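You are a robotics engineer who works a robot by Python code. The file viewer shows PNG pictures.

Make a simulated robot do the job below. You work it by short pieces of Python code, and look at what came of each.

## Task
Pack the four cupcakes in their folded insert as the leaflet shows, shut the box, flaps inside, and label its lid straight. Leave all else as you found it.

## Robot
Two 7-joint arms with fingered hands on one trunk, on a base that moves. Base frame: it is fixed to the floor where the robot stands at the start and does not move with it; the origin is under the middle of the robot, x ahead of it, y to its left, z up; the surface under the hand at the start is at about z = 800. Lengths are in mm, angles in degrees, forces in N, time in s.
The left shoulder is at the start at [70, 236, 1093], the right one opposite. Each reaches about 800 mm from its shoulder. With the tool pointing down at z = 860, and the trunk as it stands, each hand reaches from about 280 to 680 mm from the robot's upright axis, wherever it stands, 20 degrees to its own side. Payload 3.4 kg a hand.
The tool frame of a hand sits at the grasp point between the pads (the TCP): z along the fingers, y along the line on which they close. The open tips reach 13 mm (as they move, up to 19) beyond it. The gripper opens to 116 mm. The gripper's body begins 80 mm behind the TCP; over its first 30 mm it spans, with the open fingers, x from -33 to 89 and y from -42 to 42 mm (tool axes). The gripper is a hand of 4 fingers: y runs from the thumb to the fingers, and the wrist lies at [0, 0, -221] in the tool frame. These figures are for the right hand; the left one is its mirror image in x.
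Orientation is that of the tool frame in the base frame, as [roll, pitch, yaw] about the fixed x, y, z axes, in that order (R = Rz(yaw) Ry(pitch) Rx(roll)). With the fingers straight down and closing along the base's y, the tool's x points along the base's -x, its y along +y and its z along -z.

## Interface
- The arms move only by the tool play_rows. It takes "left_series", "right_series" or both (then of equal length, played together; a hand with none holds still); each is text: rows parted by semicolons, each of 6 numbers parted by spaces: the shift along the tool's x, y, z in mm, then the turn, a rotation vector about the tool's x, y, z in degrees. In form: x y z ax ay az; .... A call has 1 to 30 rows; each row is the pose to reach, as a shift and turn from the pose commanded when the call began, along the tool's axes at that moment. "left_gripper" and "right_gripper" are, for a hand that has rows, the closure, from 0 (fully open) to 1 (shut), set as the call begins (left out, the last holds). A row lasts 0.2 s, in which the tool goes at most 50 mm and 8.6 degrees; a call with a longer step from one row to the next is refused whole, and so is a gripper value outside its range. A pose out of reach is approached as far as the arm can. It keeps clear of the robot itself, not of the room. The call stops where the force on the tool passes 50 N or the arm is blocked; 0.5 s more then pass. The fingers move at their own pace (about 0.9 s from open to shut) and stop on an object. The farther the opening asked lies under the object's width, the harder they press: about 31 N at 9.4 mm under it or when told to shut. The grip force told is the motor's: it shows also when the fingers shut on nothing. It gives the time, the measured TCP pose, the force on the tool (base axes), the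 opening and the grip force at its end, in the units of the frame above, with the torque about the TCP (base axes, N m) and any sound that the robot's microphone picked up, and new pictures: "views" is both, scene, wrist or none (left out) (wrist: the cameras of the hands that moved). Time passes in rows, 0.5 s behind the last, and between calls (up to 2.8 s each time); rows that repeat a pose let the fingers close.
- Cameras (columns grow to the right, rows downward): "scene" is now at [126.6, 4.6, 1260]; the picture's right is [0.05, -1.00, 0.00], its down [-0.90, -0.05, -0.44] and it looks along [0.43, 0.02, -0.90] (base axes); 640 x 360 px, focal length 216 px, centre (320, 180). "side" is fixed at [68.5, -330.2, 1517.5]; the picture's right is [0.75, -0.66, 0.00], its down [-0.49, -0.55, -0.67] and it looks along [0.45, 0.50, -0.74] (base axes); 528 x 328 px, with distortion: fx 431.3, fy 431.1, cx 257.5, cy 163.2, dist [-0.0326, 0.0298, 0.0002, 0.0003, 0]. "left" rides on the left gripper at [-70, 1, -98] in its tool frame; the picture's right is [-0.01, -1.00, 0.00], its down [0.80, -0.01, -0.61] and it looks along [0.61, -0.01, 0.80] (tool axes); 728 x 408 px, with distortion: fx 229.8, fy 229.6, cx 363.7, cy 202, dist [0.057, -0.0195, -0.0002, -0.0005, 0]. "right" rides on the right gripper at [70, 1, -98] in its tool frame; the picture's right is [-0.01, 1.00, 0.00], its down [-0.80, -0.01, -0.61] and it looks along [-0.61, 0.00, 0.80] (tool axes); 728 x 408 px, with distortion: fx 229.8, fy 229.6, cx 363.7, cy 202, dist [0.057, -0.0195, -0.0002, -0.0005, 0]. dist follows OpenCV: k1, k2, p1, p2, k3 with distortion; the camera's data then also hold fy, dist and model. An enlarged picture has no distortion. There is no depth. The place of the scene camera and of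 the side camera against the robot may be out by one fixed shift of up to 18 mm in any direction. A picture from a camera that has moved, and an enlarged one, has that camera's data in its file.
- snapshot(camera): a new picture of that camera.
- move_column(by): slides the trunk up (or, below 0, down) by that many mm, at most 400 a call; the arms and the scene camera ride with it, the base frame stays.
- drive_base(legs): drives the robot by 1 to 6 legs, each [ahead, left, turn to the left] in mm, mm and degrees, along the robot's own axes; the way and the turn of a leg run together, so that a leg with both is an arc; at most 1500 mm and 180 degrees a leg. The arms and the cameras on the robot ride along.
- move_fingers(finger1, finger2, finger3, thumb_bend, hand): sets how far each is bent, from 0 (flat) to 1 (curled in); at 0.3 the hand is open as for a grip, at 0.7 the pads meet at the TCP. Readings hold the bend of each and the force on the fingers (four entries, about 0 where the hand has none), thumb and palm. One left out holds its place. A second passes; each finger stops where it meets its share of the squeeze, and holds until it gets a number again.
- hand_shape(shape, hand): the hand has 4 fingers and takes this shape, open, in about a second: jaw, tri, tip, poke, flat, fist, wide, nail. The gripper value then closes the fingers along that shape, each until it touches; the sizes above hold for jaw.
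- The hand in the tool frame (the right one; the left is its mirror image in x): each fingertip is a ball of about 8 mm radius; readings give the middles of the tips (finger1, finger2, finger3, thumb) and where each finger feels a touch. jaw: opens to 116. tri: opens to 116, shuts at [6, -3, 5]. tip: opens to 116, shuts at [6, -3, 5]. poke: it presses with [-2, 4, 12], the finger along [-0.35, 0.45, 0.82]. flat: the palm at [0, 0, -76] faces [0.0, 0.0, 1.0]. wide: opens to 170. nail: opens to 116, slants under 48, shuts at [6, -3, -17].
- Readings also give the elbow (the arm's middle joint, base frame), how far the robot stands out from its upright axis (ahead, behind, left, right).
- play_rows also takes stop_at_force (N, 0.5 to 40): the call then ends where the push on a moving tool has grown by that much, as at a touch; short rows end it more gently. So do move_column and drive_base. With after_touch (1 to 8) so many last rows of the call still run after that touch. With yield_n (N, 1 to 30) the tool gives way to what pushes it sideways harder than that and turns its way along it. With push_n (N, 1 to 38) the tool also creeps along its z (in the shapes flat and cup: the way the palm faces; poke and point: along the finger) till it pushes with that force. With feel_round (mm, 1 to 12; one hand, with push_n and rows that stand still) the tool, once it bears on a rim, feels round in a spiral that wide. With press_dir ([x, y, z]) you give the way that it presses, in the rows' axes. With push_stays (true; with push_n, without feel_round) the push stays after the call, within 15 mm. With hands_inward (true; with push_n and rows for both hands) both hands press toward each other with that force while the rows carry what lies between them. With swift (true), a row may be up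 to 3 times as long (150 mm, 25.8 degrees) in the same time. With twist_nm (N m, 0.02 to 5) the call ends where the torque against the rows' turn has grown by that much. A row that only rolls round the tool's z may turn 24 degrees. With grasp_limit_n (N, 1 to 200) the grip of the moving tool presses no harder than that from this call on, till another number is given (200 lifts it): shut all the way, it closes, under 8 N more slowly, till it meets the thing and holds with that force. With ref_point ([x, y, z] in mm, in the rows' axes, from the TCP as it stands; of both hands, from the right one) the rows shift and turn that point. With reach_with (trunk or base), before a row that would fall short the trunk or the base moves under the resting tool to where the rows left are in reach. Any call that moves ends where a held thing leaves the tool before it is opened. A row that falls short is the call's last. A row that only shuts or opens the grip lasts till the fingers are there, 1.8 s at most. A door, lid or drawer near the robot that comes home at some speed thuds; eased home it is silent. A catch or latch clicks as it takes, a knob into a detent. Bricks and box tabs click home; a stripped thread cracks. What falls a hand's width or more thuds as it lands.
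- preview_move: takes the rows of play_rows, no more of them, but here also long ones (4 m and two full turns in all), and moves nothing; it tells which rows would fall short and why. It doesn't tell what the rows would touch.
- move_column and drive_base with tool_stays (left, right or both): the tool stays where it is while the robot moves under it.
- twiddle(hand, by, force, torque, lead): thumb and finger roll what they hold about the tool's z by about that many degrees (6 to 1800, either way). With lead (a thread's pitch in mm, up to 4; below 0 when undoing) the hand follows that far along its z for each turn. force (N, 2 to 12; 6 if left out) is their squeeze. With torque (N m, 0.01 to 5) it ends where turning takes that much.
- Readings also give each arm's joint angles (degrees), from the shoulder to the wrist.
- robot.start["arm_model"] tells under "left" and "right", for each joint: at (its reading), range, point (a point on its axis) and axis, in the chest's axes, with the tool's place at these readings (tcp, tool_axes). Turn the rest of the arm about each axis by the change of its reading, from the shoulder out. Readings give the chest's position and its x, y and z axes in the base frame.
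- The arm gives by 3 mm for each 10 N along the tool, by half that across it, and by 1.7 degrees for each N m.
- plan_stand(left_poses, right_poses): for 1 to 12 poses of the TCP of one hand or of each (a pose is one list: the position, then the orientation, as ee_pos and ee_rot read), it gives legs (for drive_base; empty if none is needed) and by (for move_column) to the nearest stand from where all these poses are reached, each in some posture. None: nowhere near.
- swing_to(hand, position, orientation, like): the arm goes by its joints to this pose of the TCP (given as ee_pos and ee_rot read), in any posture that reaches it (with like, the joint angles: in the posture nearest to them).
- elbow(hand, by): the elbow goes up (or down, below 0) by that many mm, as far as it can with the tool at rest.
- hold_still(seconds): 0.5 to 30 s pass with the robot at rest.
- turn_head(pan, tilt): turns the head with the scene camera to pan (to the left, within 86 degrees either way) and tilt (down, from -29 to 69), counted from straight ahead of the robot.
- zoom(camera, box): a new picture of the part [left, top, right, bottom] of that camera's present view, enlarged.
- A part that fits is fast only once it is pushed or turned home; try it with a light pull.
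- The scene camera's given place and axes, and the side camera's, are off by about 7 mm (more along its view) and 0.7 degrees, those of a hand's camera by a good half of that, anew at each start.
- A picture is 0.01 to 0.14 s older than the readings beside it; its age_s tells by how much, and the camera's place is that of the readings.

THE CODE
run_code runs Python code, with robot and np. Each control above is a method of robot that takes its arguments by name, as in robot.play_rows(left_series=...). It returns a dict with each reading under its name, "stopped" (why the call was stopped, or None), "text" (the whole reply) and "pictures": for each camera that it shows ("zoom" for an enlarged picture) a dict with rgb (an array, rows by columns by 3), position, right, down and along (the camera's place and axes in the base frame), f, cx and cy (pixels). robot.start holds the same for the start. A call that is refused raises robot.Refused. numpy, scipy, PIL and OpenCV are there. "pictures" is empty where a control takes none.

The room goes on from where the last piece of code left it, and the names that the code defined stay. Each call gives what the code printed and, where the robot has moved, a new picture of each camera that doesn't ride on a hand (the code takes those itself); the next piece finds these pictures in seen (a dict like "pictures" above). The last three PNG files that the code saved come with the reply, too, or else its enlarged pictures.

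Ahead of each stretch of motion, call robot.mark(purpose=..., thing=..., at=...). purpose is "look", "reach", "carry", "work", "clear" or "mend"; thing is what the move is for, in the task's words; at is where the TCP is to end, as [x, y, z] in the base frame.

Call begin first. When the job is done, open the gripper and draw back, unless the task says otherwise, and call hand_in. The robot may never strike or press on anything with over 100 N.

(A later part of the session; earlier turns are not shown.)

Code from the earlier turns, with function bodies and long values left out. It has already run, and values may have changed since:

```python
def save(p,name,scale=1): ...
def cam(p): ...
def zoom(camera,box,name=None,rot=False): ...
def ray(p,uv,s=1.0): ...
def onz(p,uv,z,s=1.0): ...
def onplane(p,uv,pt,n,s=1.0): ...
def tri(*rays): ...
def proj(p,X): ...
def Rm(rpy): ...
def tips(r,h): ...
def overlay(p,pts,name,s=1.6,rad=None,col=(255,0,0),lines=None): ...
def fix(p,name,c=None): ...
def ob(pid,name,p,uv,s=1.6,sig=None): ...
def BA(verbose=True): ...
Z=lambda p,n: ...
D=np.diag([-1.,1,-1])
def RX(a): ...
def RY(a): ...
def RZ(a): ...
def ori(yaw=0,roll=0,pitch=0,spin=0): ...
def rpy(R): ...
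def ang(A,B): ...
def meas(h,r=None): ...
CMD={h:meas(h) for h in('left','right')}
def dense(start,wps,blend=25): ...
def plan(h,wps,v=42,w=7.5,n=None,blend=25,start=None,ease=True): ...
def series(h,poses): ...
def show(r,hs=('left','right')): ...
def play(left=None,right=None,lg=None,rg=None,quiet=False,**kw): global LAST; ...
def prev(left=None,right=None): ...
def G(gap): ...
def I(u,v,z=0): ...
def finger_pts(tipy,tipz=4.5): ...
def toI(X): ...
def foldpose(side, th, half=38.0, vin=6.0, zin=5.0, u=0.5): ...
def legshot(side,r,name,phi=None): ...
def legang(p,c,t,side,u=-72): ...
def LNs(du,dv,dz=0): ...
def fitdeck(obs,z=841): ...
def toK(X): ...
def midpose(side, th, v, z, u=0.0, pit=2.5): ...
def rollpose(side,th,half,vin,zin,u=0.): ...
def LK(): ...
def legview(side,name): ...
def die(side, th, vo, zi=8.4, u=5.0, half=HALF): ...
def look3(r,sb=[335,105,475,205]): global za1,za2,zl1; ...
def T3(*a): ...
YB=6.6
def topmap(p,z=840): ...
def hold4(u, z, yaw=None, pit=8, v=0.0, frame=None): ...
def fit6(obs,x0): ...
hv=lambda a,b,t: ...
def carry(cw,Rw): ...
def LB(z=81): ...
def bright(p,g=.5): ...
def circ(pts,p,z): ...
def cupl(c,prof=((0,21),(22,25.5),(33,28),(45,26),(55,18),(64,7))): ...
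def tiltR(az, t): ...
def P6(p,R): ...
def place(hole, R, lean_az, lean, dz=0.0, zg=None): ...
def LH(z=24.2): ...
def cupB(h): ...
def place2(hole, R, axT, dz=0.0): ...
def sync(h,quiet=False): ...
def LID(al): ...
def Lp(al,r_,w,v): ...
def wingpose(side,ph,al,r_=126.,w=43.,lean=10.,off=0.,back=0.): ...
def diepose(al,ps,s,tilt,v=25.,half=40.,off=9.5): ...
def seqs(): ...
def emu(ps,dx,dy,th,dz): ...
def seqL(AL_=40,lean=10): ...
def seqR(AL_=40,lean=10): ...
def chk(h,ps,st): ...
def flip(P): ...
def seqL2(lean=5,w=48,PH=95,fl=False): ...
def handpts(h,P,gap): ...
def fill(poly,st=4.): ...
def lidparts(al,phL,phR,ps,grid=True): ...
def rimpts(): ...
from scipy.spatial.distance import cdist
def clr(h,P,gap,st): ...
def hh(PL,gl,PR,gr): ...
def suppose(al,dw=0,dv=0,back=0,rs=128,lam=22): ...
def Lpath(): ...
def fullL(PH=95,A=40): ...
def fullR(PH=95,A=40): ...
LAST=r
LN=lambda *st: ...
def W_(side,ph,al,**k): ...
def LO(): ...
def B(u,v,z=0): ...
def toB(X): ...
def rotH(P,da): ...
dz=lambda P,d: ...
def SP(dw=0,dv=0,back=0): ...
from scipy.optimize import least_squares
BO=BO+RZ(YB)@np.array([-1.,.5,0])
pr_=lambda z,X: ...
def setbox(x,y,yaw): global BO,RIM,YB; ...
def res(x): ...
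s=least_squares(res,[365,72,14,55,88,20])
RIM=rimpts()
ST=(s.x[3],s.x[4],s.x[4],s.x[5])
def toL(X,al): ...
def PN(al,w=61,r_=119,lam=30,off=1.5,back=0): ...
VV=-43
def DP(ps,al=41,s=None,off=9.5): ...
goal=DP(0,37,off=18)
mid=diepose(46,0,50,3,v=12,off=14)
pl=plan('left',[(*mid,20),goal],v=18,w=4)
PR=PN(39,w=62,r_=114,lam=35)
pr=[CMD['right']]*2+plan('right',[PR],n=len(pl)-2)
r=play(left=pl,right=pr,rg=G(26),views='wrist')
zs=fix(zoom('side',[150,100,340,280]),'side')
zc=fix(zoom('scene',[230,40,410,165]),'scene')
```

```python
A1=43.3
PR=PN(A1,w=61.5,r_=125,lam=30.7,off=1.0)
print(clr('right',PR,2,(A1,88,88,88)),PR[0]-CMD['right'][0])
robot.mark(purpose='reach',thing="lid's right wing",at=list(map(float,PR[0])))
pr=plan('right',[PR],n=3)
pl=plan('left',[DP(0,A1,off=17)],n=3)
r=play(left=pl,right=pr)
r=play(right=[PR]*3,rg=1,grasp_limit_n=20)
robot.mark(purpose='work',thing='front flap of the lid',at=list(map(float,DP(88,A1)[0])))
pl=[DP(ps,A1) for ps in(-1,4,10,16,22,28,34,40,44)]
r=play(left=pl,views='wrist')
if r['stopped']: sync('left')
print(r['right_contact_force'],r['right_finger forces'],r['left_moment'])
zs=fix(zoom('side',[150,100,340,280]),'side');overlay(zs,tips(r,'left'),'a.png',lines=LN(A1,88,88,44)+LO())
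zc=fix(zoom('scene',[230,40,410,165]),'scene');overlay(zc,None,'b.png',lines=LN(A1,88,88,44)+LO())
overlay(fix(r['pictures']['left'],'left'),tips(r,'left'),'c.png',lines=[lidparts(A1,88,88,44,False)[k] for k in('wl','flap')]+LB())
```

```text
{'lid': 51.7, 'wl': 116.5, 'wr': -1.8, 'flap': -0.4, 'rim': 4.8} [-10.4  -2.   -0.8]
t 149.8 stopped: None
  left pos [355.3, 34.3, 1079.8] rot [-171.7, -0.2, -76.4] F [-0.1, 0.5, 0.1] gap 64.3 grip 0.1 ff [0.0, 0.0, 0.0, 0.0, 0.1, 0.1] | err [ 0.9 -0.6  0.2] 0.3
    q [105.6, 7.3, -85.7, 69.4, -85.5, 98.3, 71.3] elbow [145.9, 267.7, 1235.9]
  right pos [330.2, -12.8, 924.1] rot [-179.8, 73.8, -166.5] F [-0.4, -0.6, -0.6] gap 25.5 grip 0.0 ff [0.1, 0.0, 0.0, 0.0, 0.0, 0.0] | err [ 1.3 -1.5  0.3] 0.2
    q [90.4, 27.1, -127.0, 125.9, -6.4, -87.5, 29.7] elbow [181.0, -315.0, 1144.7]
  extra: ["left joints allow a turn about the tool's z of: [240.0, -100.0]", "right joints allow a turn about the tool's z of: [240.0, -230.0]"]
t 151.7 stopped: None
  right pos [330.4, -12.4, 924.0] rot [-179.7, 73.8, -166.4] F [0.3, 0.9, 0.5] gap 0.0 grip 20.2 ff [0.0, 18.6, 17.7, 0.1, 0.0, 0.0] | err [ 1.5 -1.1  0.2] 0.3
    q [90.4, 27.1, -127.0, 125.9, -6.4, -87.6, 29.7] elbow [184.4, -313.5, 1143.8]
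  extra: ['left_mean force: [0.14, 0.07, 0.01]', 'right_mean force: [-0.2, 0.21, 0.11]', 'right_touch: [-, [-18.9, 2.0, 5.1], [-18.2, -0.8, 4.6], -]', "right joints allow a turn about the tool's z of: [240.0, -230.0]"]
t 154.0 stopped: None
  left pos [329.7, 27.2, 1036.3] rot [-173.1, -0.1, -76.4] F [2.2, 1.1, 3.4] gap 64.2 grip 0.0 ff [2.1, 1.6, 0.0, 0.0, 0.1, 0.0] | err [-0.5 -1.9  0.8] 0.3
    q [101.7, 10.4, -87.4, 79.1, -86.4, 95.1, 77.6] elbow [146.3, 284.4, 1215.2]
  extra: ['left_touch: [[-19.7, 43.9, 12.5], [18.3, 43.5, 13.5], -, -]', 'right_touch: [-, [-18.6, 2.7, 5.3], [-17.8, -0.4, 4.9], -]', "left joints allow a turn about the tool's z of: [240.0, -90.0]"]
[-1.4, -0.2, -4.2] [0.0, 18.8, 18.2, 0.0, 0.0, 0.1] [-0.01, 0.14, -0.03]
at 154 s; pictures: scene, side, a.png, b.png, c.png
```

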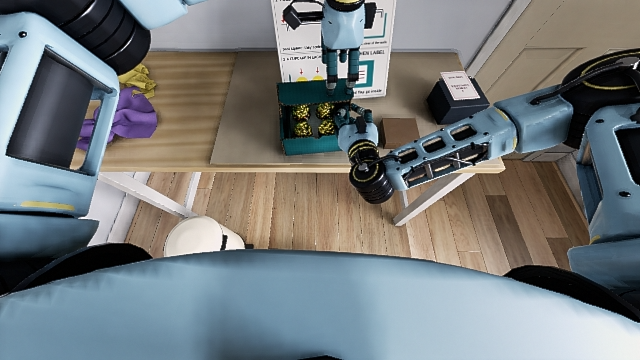

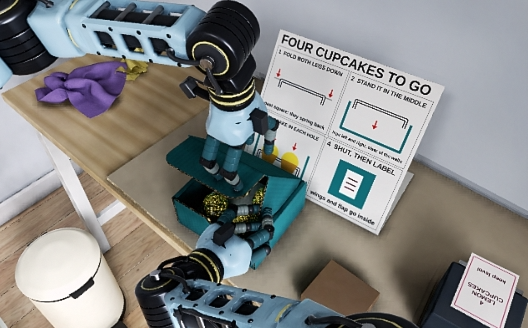

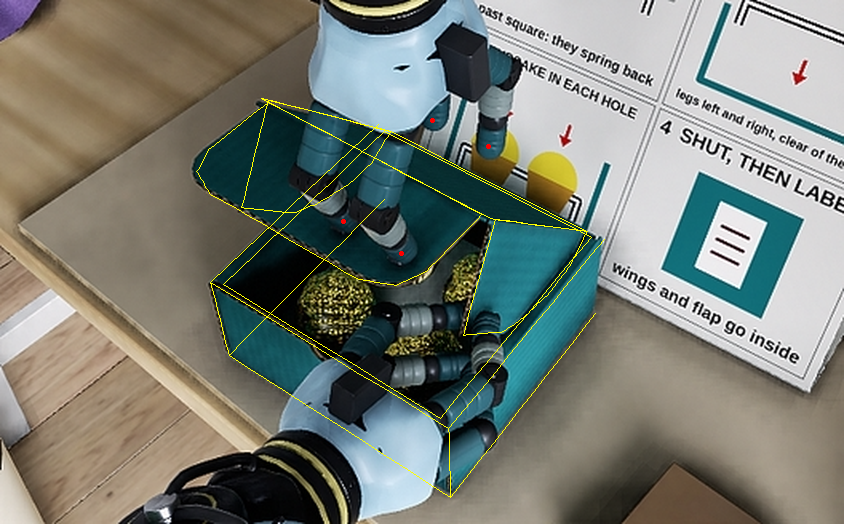

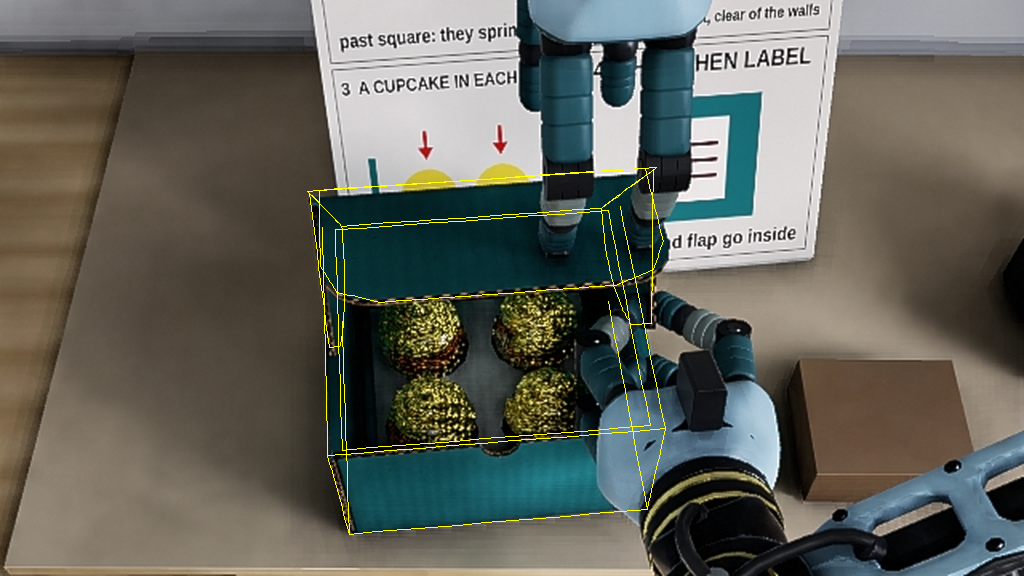

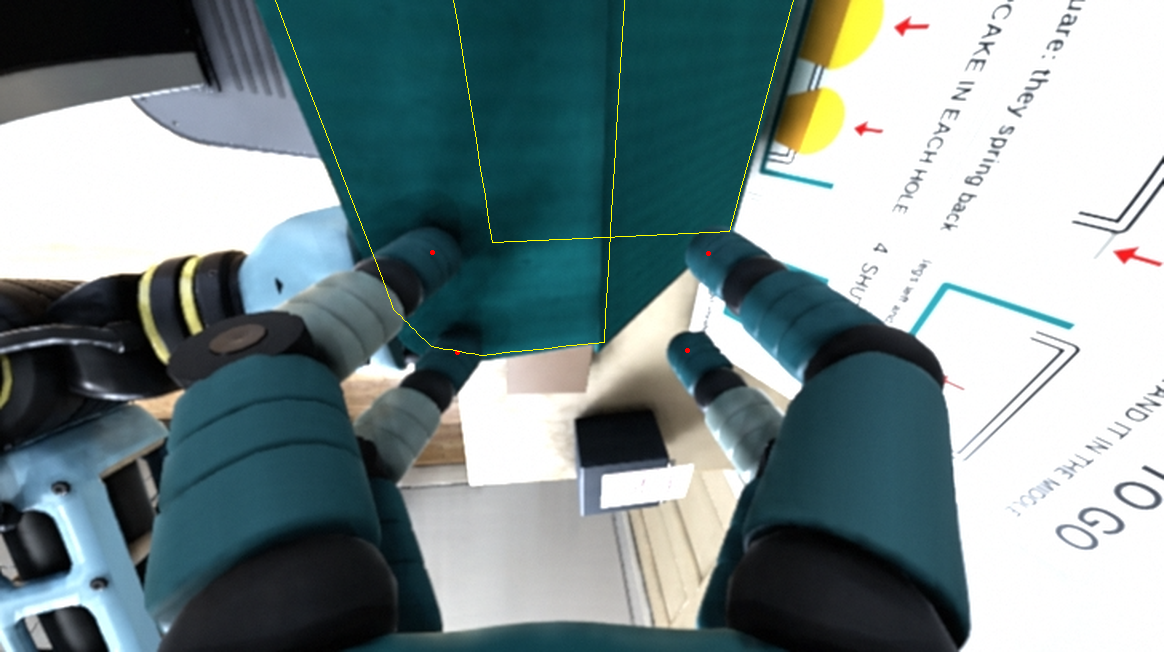

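```python
pl=[DP(ps,A1) for ps in(48,55,62,69,76,82,87,90)]
r=play(left=pl,views='wrist')
if r['stopped']: sync('left')
print(r['right_contact_force'],r['right_finger forces'],r['left_moment'])
zs=fix(zoom('side',[150,100,340,280]),'side');overlay(zs,tips(r,'left'),'a.png',lines=LN(A1,88,88,88)+LO())
zc=fix(zoom('scene',[230,40,410,165]),'scene');overlay(zc,None,'b.png',lines=LN(A1,88,88,88)+LO())
overlay(fix(r['pictures']['left'],'left'),tips(r,'left'),'c.png',lines=[lidparts(A1,88,88,88,False)[k] for k in('flap',)]+LB())
```

```text
t 156.2 stopped: None
  left pos [341.3, 30.4, 993.5] rot [-179.5, 0.0, -76.6] F [-0.1, 0.2, 3.9] gap 64.2 grip 0.1 ff [1.7, 1.5, 0.0, 0.1, 0.0, 0.0] | err [-1.4 -1.7  0.7] 0.5
    q [96.5, 8.3, -88.9, 71.2, -85.3, 93.7, 71.8] elbow [153.0, 270.2, 1192.6]
  extra: ['left_touch: [[-19.3, 37.5, 9.4], [19.0, 36.6, 9.3], -, -]', 'right_touch: [-, [-18.5, 2.5, 5.3], [-18.7, -0.7, 4.9], -]', "left joints allow a turn about the tool's z of: [240.0, -100.0]"]
[0.9, -0.4, -3.1] [0.1, 18.2, 18.4, 0.1, 0.0, 0.1] [-0.06, 0.16, -0.01]
at 156 s; pictures: scene, side, a.png, b.png, c.png
```

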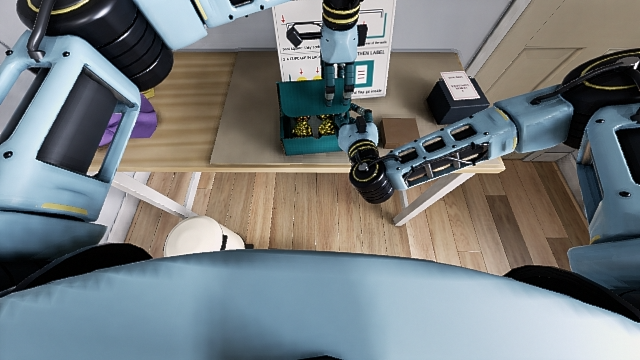

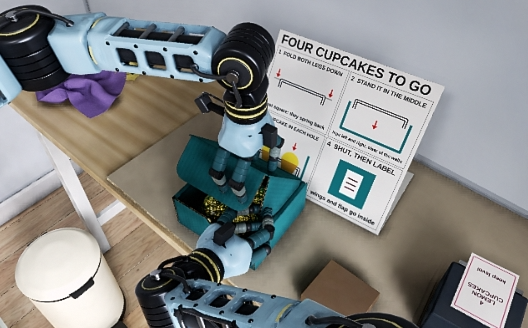

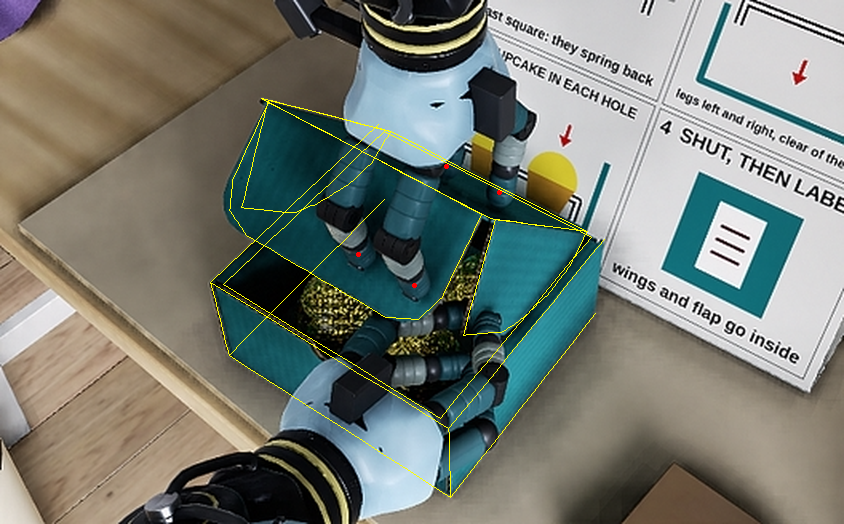

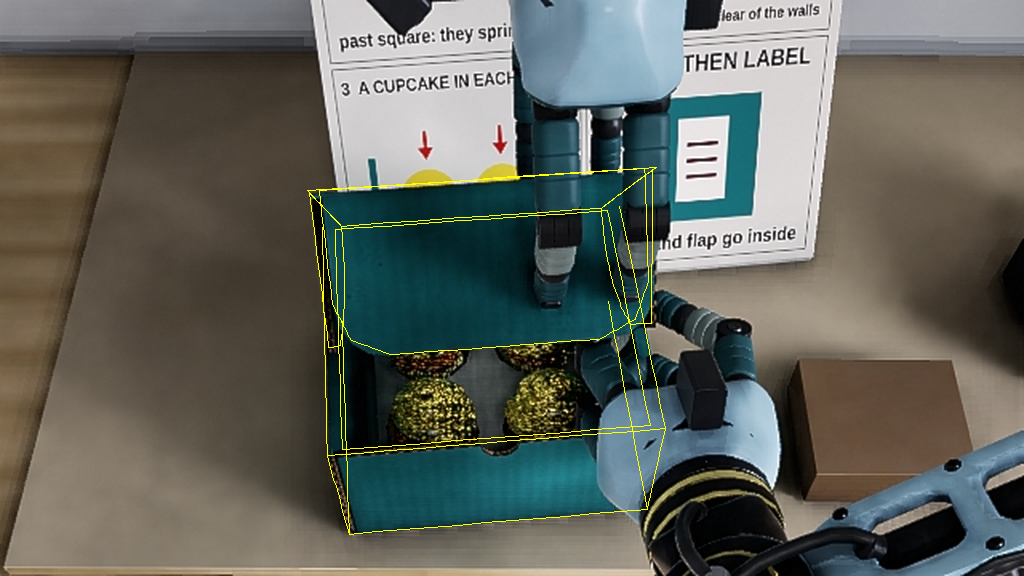

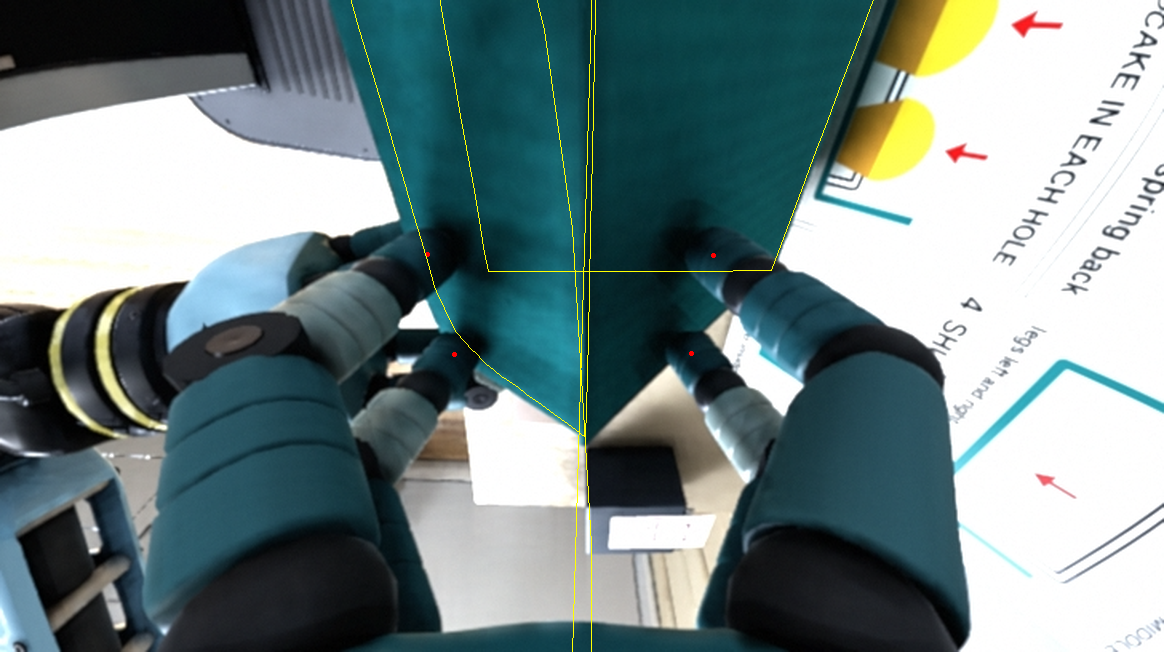

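```python
p,R=CMD['right'];U_=RZ(YB)
w1=(p+U_@[-26,0,.5],R);w2=(p+U_@[-36,-45,2],R);w3=(p+U_@[-40,-95,25],RZ(YB)@RY(12)@RZ(-YB)@R)
pr=[CMD['right']]+plan('right',[(*w1,6),(*w2,20),w3],v=24)
for P in pr: print(clr('right',P,13,(A1+1,88,88,86)),hh(CMD['left'],64,P,13))
prev(right=pr)
robot.mark(purpose='clear',thing="lid's right wing",at=list(map(float,w3[0])))
r=play(right=pr,rg=G(13))
if r['stopped']: sync('right')
show(r,['left'])
zs=fix(zoom('side',[150,100,340,280]),'side');overlay(zs,tips(r,'left'),'a.png',lines=LN(A1,88,88,86)+LO())
zc=fix(zoom('scene',[230,40,410,165]),'scene');overlay(zc,None,'b.png',lines=LN(A1,88,88,86)+LO())
```

```text
{'lid': 49.6, 'wl': 113.3, 'wr': 3.7, 'flap': -2.6, 'rim': 5.1} 21.4
{'lid': 55.3, 'wl': 115.3, 'wr': 3.5, 'flap': -1.0, 'rim': 5.2} 24.5
{'lid': 66.4, 'wl': 121.2, 'wr': 7.3, 'flap': 4.9, 'rim': 5.8} 27.0
{'lid': 70.7, 'wl': 140.8, 'wr': 7.0, 'flap': 13.2, 'rim': 5.8} 30.5
{'lid': 76.0, 'wl': 160.7, 'wr': 21.1, 'flap': 23.2, 'rim': 12.5} 38.5
{'lid': 81.6, 'wl': 179.8, 'wr': 38.3, 'flap': 34.7, 'rim': 29.9} 46.1
{'lid': 86.0, 'wl': 198.0, 'wr': 55.0, 'flap': 46.8, 'rim': 49.5} 54.4
{'lid': 90.1, 'wl': 210.7, 'wr': 67.0, 'flap': 57.6, 'rim': 63.4} 62.1
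{'lid': 92.2, 'wl': 216.2, 'wr': 72.0, 'flap': 62.3, 'rim': 69.4} 65.8
every row is in reach
right fingertips at the last pose, as now bent (base frame): [[306.0, -110.0, 930.0], [324.0, -103.0, 963.0], [327.0, -116.0, 963.0], [308.0, -120.0, 931.0]]
t 159.2 stopped: None
  right pos [312.8, -115.3, 948.9] rot [179.2, 61.8, -167.0] F [-0.7, -0.1, -0.4] gap 13.1 grip 0.1 ff [0.0, 0.1, 0.1, 0.0, 0.0, 0.0] | err [ 0.7 -2.3  0.1] 0.5
    q [98.3, 60.3, -124.8, 143.7, 3.1, -69.7, 12.1] elbow [99.1, -442.8, 1165.1]
  extra: ['left_touch: [[-18.6, 36.4, 9.6], [18.3, 36.2, 9.9], -, -]', "right joints allow a turn about the tool's z of: [180.0, -200.0]"]
t 159.2 stopped: None
  left pos [341.4, 30.5, 993.4] rot [-179.2, 0.0, -76.5] F [-1.8, -0.5, 2.7] gap 64.2 grip 0.0 ff [1.6, 1.2, 0.0, 0.0, 0.0, 0.1] | err [-1.3 -1.6  0.6] 0.2
    q [97.7, 8.3, -90.3, 71.0, -83.9, 92.9, 71.6] elbow [150.1, 271.7, 1193.2]
  extra: ['left_touch: [[-18.6, 36.4, 9.6], [18.3, 36.2, 9.9], -, -]', "right joints allow a turn about the tool's z of: [180.0, -200.0]"]
at 159 s; pictures: scene, side, a.png, b.png
```

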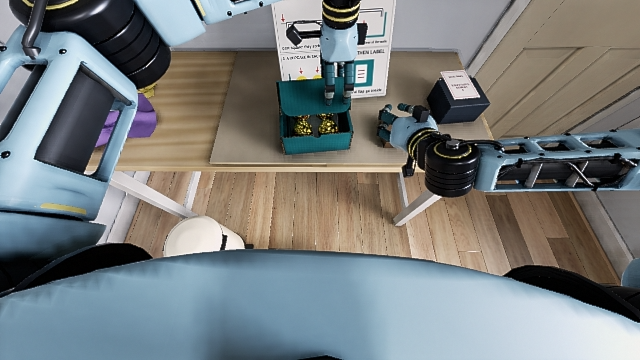

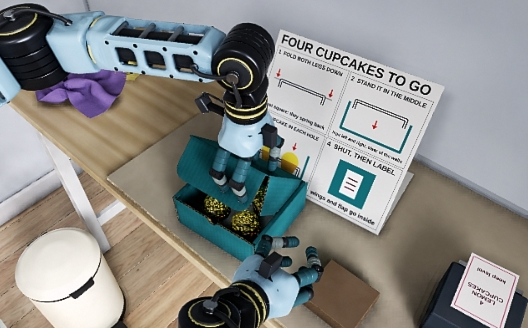

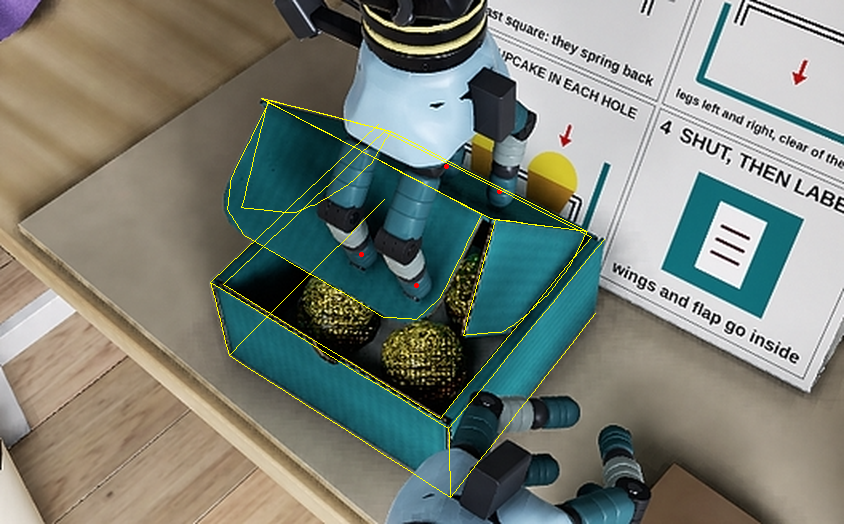

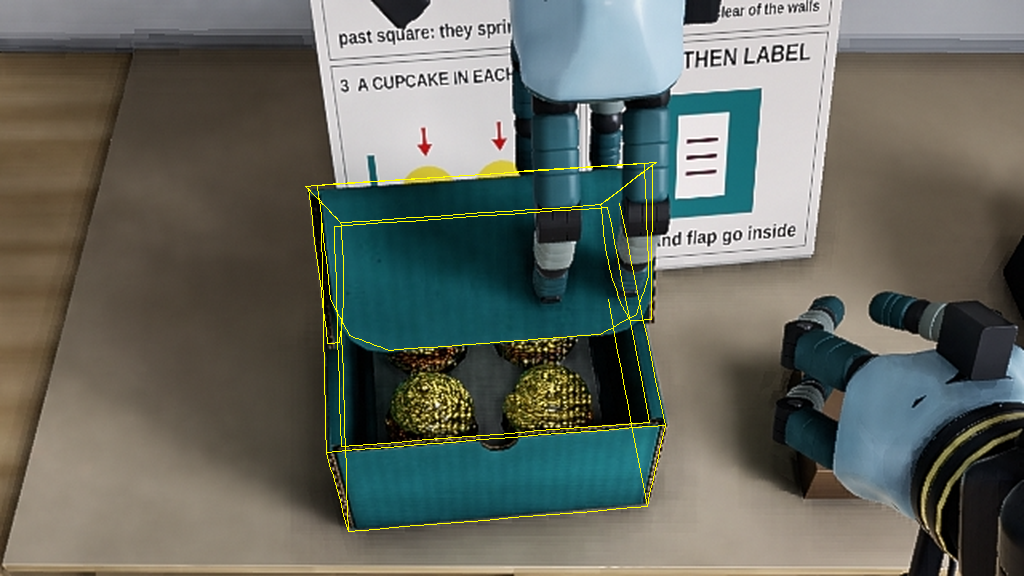

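```python
def DP2(ps,al,dt=0.): return diepose(al,ps,np.interp(ps,[0,110,120],[60,46,45]),np.interp(ps,[80,110,120],[0,-7,-9])+(al-40)+dt,v=VV)
seq=[(92,43.8,0),(96,44.6,.4),(100,45.5,.8),(104,46.5,1.),(108,47.5,1.),(111,48.3,1.),(113,49,1.)]
pl=[DP2(*x) for x in seq]
print([clr('left',P,64,(x[1],88,88,x[0]))['lid'] for P,x in zip(pl,seq)])
robot.mark(purpose='work',thing='front flap of the lid',at=list(map(float,DP2(113,70)[0])))
r=play(left=pl,views='wrist')
if r['stopped']: sync('left')
zs=fix(zoom('side',[150,100,340,280]),'side');overlay(zs,tips(r,'left'),'a.png',lines=LN(49,88,88,108)+LO())
zc=fix(zoom('scene',[230,40,410,165]),'scene');overlay(zc,None,'b.png',lines=LN(49,88,88,108)+LO())
overlay(fix(r['pictures']['left'],'left'),tips(r,'left'),'c.png',lines=[lidparts(49,88,88,108,False)[k] for k in('flap',)]+LB())
```

```text
[0.6, 0.2, 0.0, -0.2, -0.4, -0.2, -0.3]
t 161.2 stopped: None
  left pos [349.4, 32.6, 969.1] rot [-177.8, 0.0, -76.5] F [-2.1, -0.5, 3.0] gap 64.3 grip 0.2 ff [1.6, 1.6, 0.1, 0.1, 0.1, 0.0] | err [-0.2 -1.1  1.4] 0.2
    q [95.8, 8.3, -92.0, 71.1, -86.4, 90.0, 71.4] elbow [150.6, 271.6, 1184.1]
  extra: ['left_touch: [[-19.1, 34.7, 6.7], [19.2, 33.4, 7.1], -, -]', "left joints allow a turn about the tool's z of: [240.0, -100.0]"]
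at 161 s; pictures: scene, side, a.png, b.png, c.png
```

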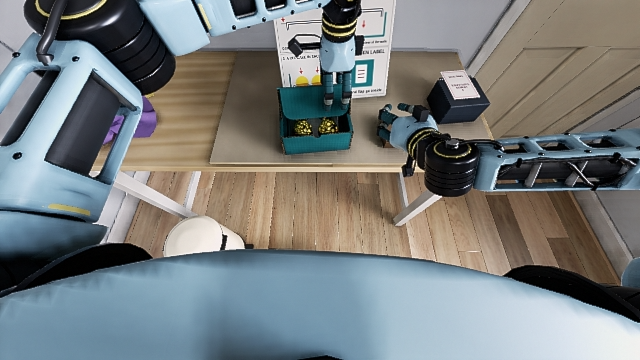

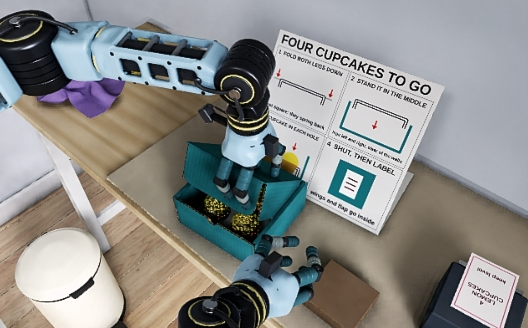

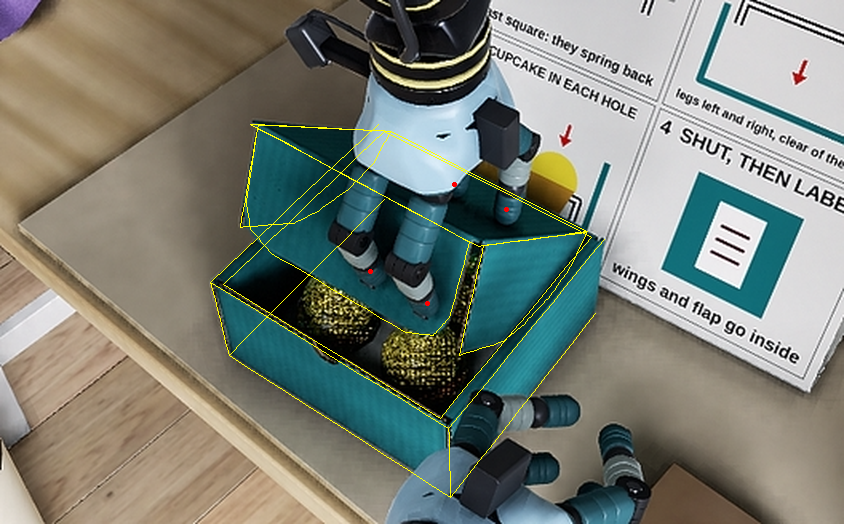

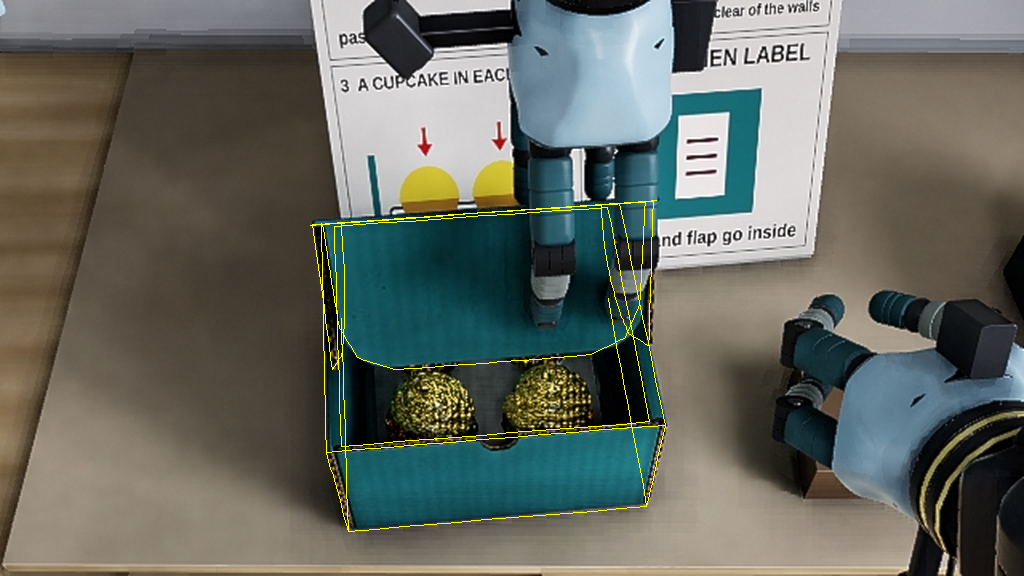

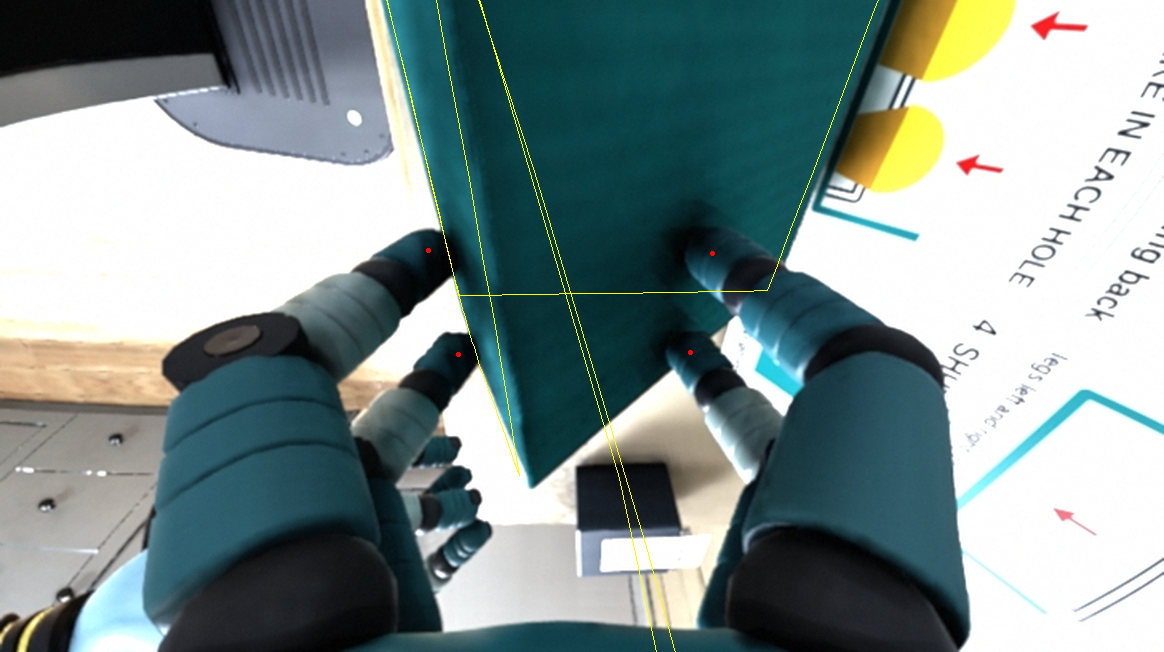

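```python
als=[49.8,51.8,54.5,57.5,60.5,63.3,65.8,67.8,69]
pl=[DP2(113,a,1.-1.5*min(1,(a-49)/6)) for a in als]
print([clr('left',P,64,(a,88,88,109))['rim'] for P,a in zip(pl,als)]);prev(left=pl)
r=play(left=pl,views='wrist')
if r['stopped']: sync('left')
zs=fix(zoom('side',[160,130,320,280]),'side');overlay(zs,tips(r,'left'),'a.png',lines=LN(69,88,88,109)+LO())
zc=fix(zoom('scene',[250,65,390,165]),'scene');overlay(zc,None,'b.png')
sr=fix(robot.snapshot(camera='right')['pictures']['right'],'right');overlay(sr,None,'c.png')
```

```text
[62.5, 56.8, 49.1, 40.5, 31.9, 23.9, 16.8, 11.2, 7.9]
every row is in reach
left fingertips at the last pose, as now bent (base frame): [[292.0, 40.0, 906.0], [301.0, 3.0, 906.0], [374.0, 20.0, 935.0], [365.0, 57.0, 935.0]]
t 163.6 stopped: None
  left pos [330.8, 28.9, 924.6] rot [-159.0, 0.3, -76.6] F [-2.6, -1.9, 3.0] gap 63.9 grip 0.0 ff [1.5, 1.3, 0.8, 0.1, 1.1, 0.0] | err [-0.5 -0.5 -0.2] 0.3
    q [96.1, 12.6, -100.7, 94.0, -105.9, 80.6, 92.5] elbow [150.3, 292.3, 1178.2]
  extra: ['left_touch: [[-18.8, 34.0, 7.1], [18.6, 34.0, 7.5], [18.8, -35.6, 9.7], [-19.2, -35.5, 9.9]]', "left joints allow a turn about the tool's z of: [260.0, -80.0]"]
at 164 s; pictures: scene, side, a.png, b.png, c.png
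```

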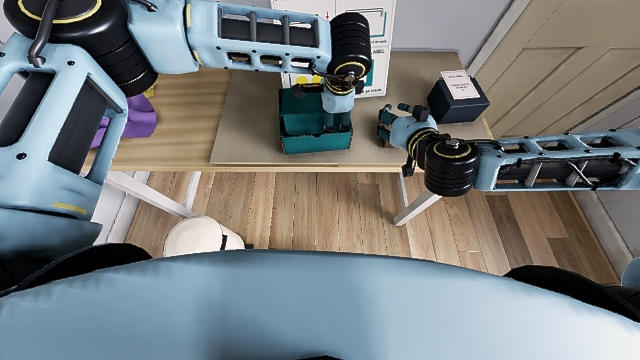

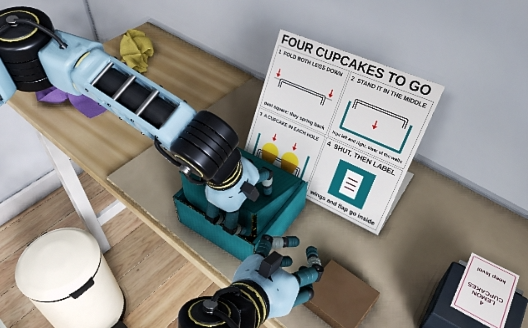

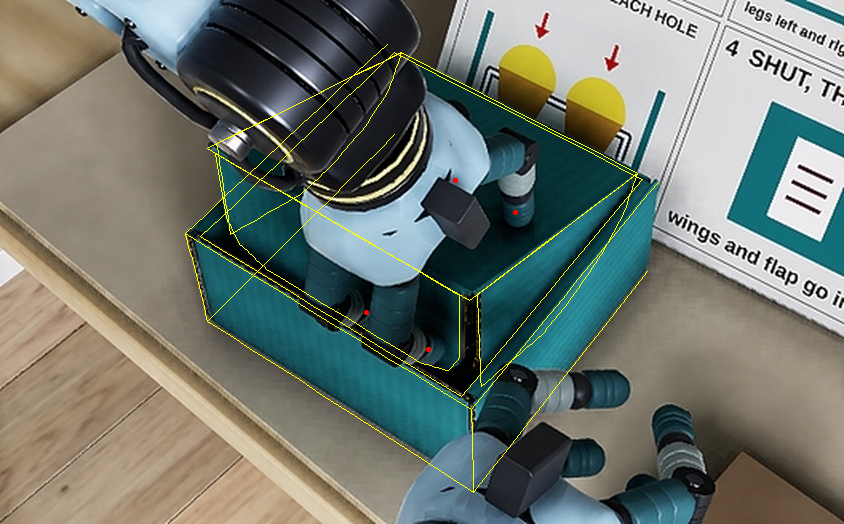

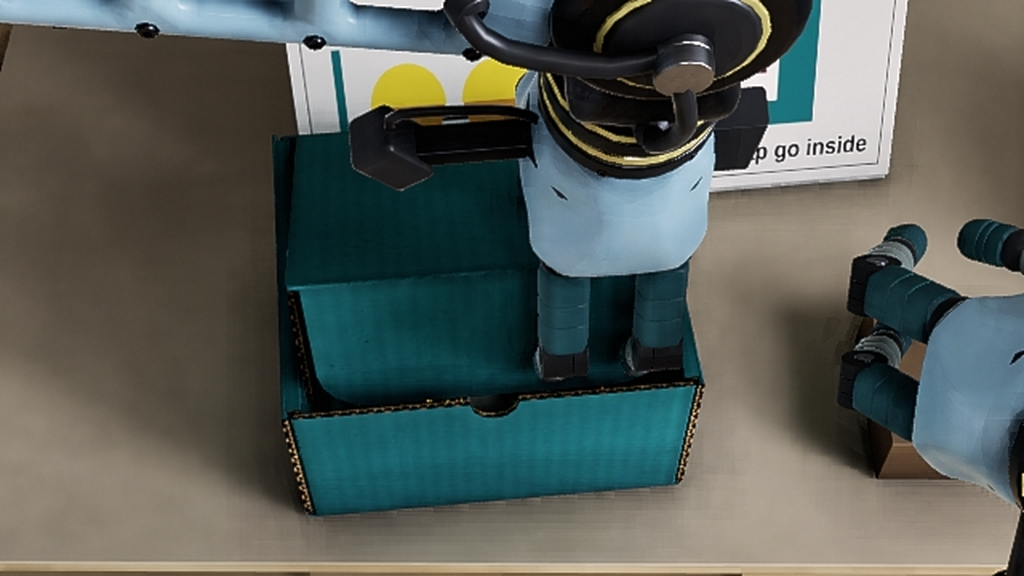

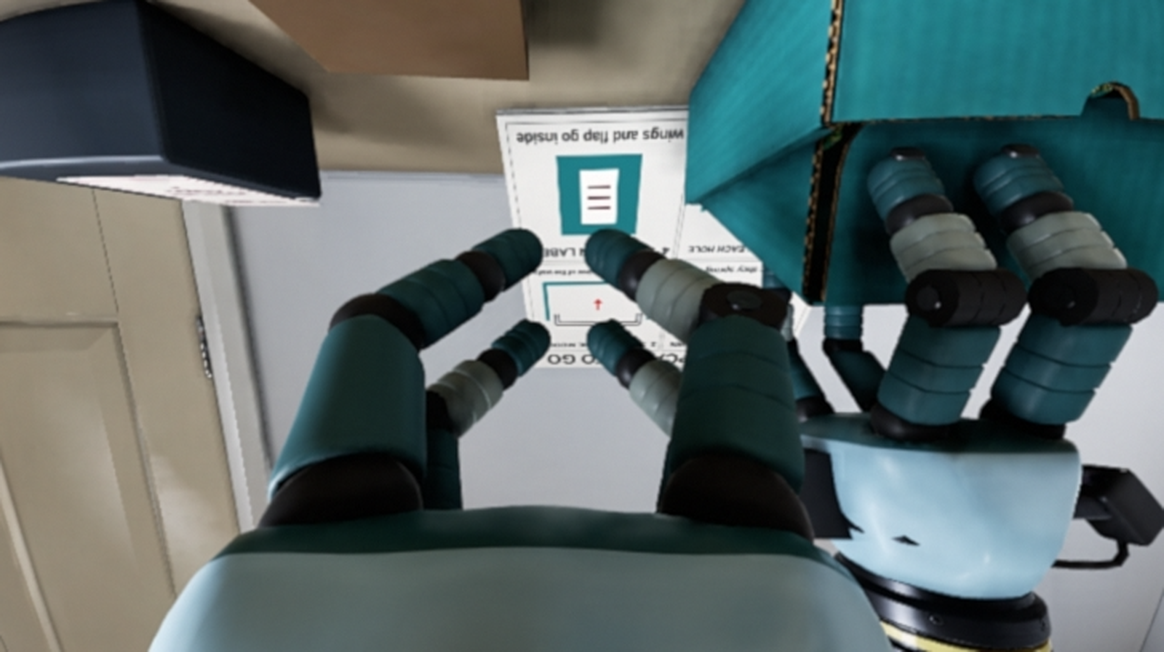

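```python
print(LAST['left_bend'],toL(tips(LAST,'left'),69).round(1))
robot.mark(purpose='work',thing='lid of the box',at=list(map(float,B(-55,VV,100))))
r=robot.move_fingers(finger1=.37,finger2=.37,hand='left');LAST=r;show(r,['left'])
print(r['left_fingertips'],toB(tips(r,'left')).round(1),toL(tips(r,'left'),69).round(1))
sync('left')
zs=fix(zoom('side',[160,130,320,280]),'side');overlay(zs,tips(r,'left'),'a.png',lines=LN(69,88,88,102)+LO())
zc=fix(zoom('scene',[250,65,390,165]),'scene');overlay(zc,None,'b.png')
```

```text
[0.48, 0.48, 0.48, 0.48] [[158.3  46.5 -23.8]
 [158.7  45.9 -62.6]
 [ 99.4  -8.2 -61.9]
 [ 98.6  -7.2 -24.5]]
t 165.7 stopped: None
  left pos [331.9, 29.3, 924.4] rot [-159.0, 0.0, -76.7] F [0.8, -0.7, 0.5] gap 80.0 grip 0.4 ff [0.0, 0.0, 0.5, 0.0, 0.5, 0.0] | err [ 0.6 -0.1 -0.4] 0.2
    q [96.1, 12.8, -100.8, 94.1, -106.0, 80.5, 92.4] elbow [147.4, 295.8, 1177.9]
  extra: ['left_mean force: [-0.42, -0.18, 1.26]', 'left_touch: [-, -, [19.1, -36.0, 9.5], [-20.0, -35.1, 9.4]]', 'right_mean force: [-0.02, -0.1, -0.24]']
[[-19.0, 54.1, 4.5], [18.8, 54.6, 5.5], [18.8, -40.3, 4.1], [-18.9, -40.1, 5.4]] [[-90.5 -24.1  90.8]
 [-90.7 -61.9  89.7]
 [ -2.6 -62.1 125. ]
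 [ -2.2 -24.4 123.7]] [[167.9  55.  -24.1]
 [167.7  56.1 -61.9]
 [ 98.2  -8.4 -62.1]
 [ 97.3  -7.3 -24.4]]
sync left cmd-old [-0.3 -0.1  0.5] 0.01 meas-cmd [ 0.9 -0.  -0.9] 0.17
at 166 s; pictures: scene, side, a.png, b.png
```

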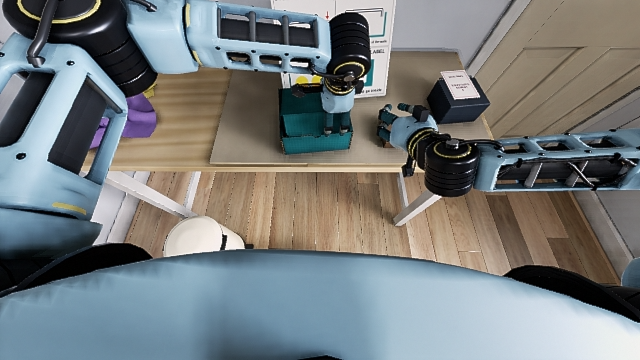

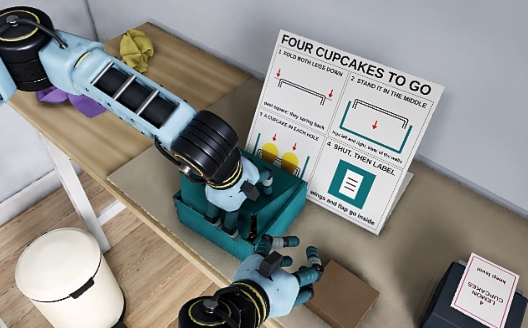

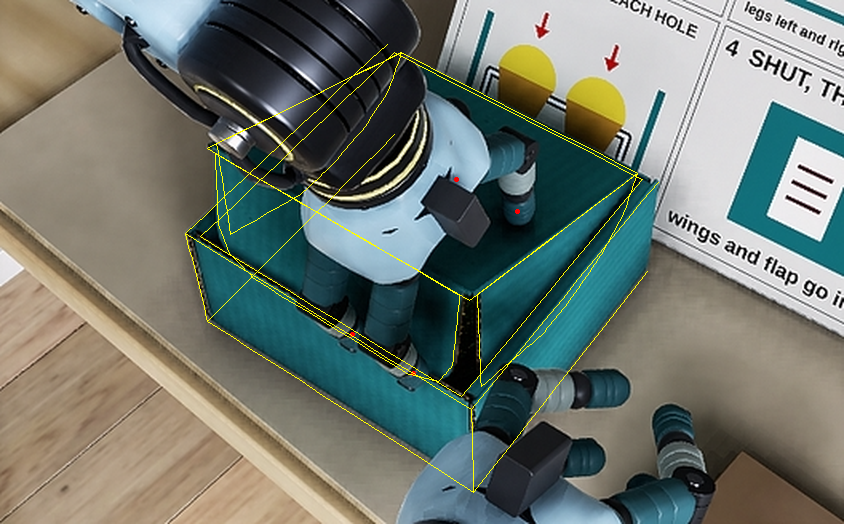

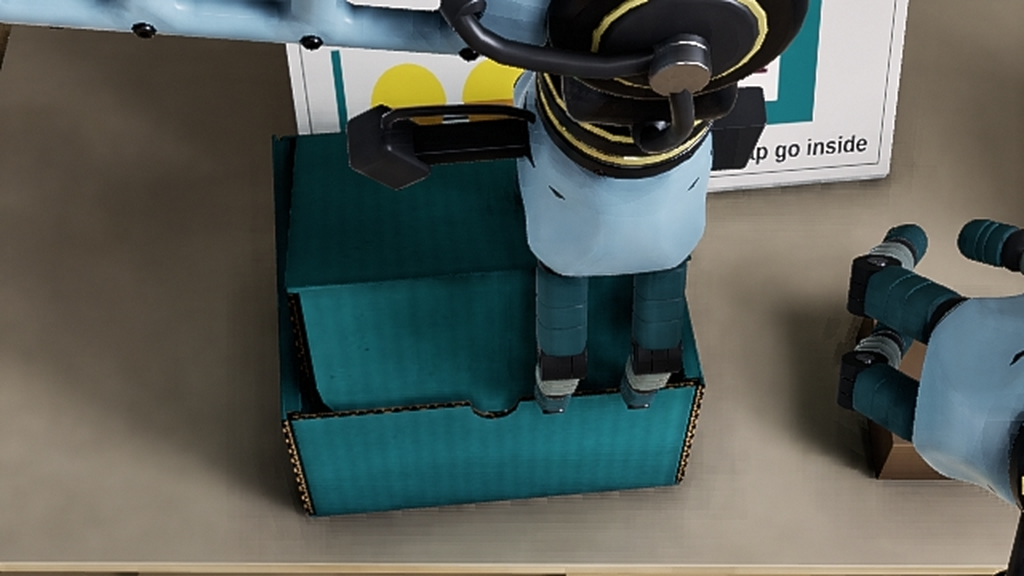

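```python
def RP(al,rt,tilt,w=-8.,v=VV):
    R=RZ(YB)@RY(-tilt)@RZ(90)@D;return (Lp(al,rt,w,v)-R@np.array([0,-40.2,5.]),R)
print(RP(69,98,21)[0]-CMD['left'][0],ang(RP(69,98,21)[1],CMD['left'][1]))
seq=[(69,97.6,17.5),(69.8,96.8,12),(72,95.7,6),(75.5,94.4,1),(79.5,93.4,-3),(83.5,92.5,-5),(87,92,-5),(89.5,91.6,-5),(91,91.4,-5)]
pl=[RP(*x) for x in seq]
for P,x in zip(pl,seq):
    ft=P[0]+P[1]@[19,54.5,5];d=lidparts(x[0],88,88,np.interp(x[0],[69,80,90],[102,97,90]))
    print(toB(ft).round(0),round(cdist([ft],d['flap']).min()-9,1),round(cdist([ft],RIM).min()-9,1))
prev(left=pl)
r=play(left=pl,views='wrist')
if r['stopped']: sync('left')
print(toB(tips(r,'left')).round(1))
zs=fix(zoom('side',[160,140,320,280]),'side');overlay(zs,tips(r,'left'),'a.png',lines=[lidparts(90,88,88,90,False)['lid']]+LO())
zc=fix(zoom('scene',[250,65,390,165]),'scene');overlay(zc,None,'b.png')
sr=fix(robot.snapshot(camera='right')['pictures']['right'],'right');overlay(sr,None,'c.png')
```

```text
[ 0.6  0.1 -0.5] 0.09534736768749635
[[-93. -62.  96.]] 6.4 8.7
[[-95. -62. 103.]] 9.4 16.2
[[-97. -62. 109.]] 11.7 22.6
[[-98. -62. 112.]] 12.3 25.3
[[-99. -62. 112.]] 11.8 25.8
[[-99. -62. 109.]] 11.9 23.1
[[-100.  -62.  103.]] 13.7 18.4
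[[-100.  -62.   99.]] 15.5 15.2
[[-100.  -62.   97.]] 16.8 13.3
every row is in reach
left fingertips at the last pose, as now bent (base frame): [[271.0, 35.0, 906.0], [279.0, -2.0, 906.0], [372.0, 20.0, 899.0], [362.0, 57.0, 898.0]]
t 167.8 stopped: None
  left pos [328.8, 27.9, 907.9] rot [175.2, -0.1, -76.7] F [0.2, 0.4, 2.9] gap 79.0 grip 2.0 ff [0.0, 0.0, 0.8, 0.0, 2.6, 0.0] | err [ 0.3 -0.8  1. ] 0.3
    q [89.0, 7.9, -93.8, 69.3, -85.0, 87.4, 69.6] elbow [153.4, 267.4, 1151.5]
  extra: ['left_touch: [-, -, [17.9, -44.0, 13.1], [-17.3, -43.7, 13.2]]', "left joints allow a turn about the tool's z of: [240.0, -100.0]"]
[[ -99.2  -24.7   97.9]
 [-101.   -62.8   97.4]
 [  -6.   -63.3   89.3]
 [  -6.4  -25.2   89.1]]
at 168 s; pictures: scene, side, a.png, b.png, c.png
```

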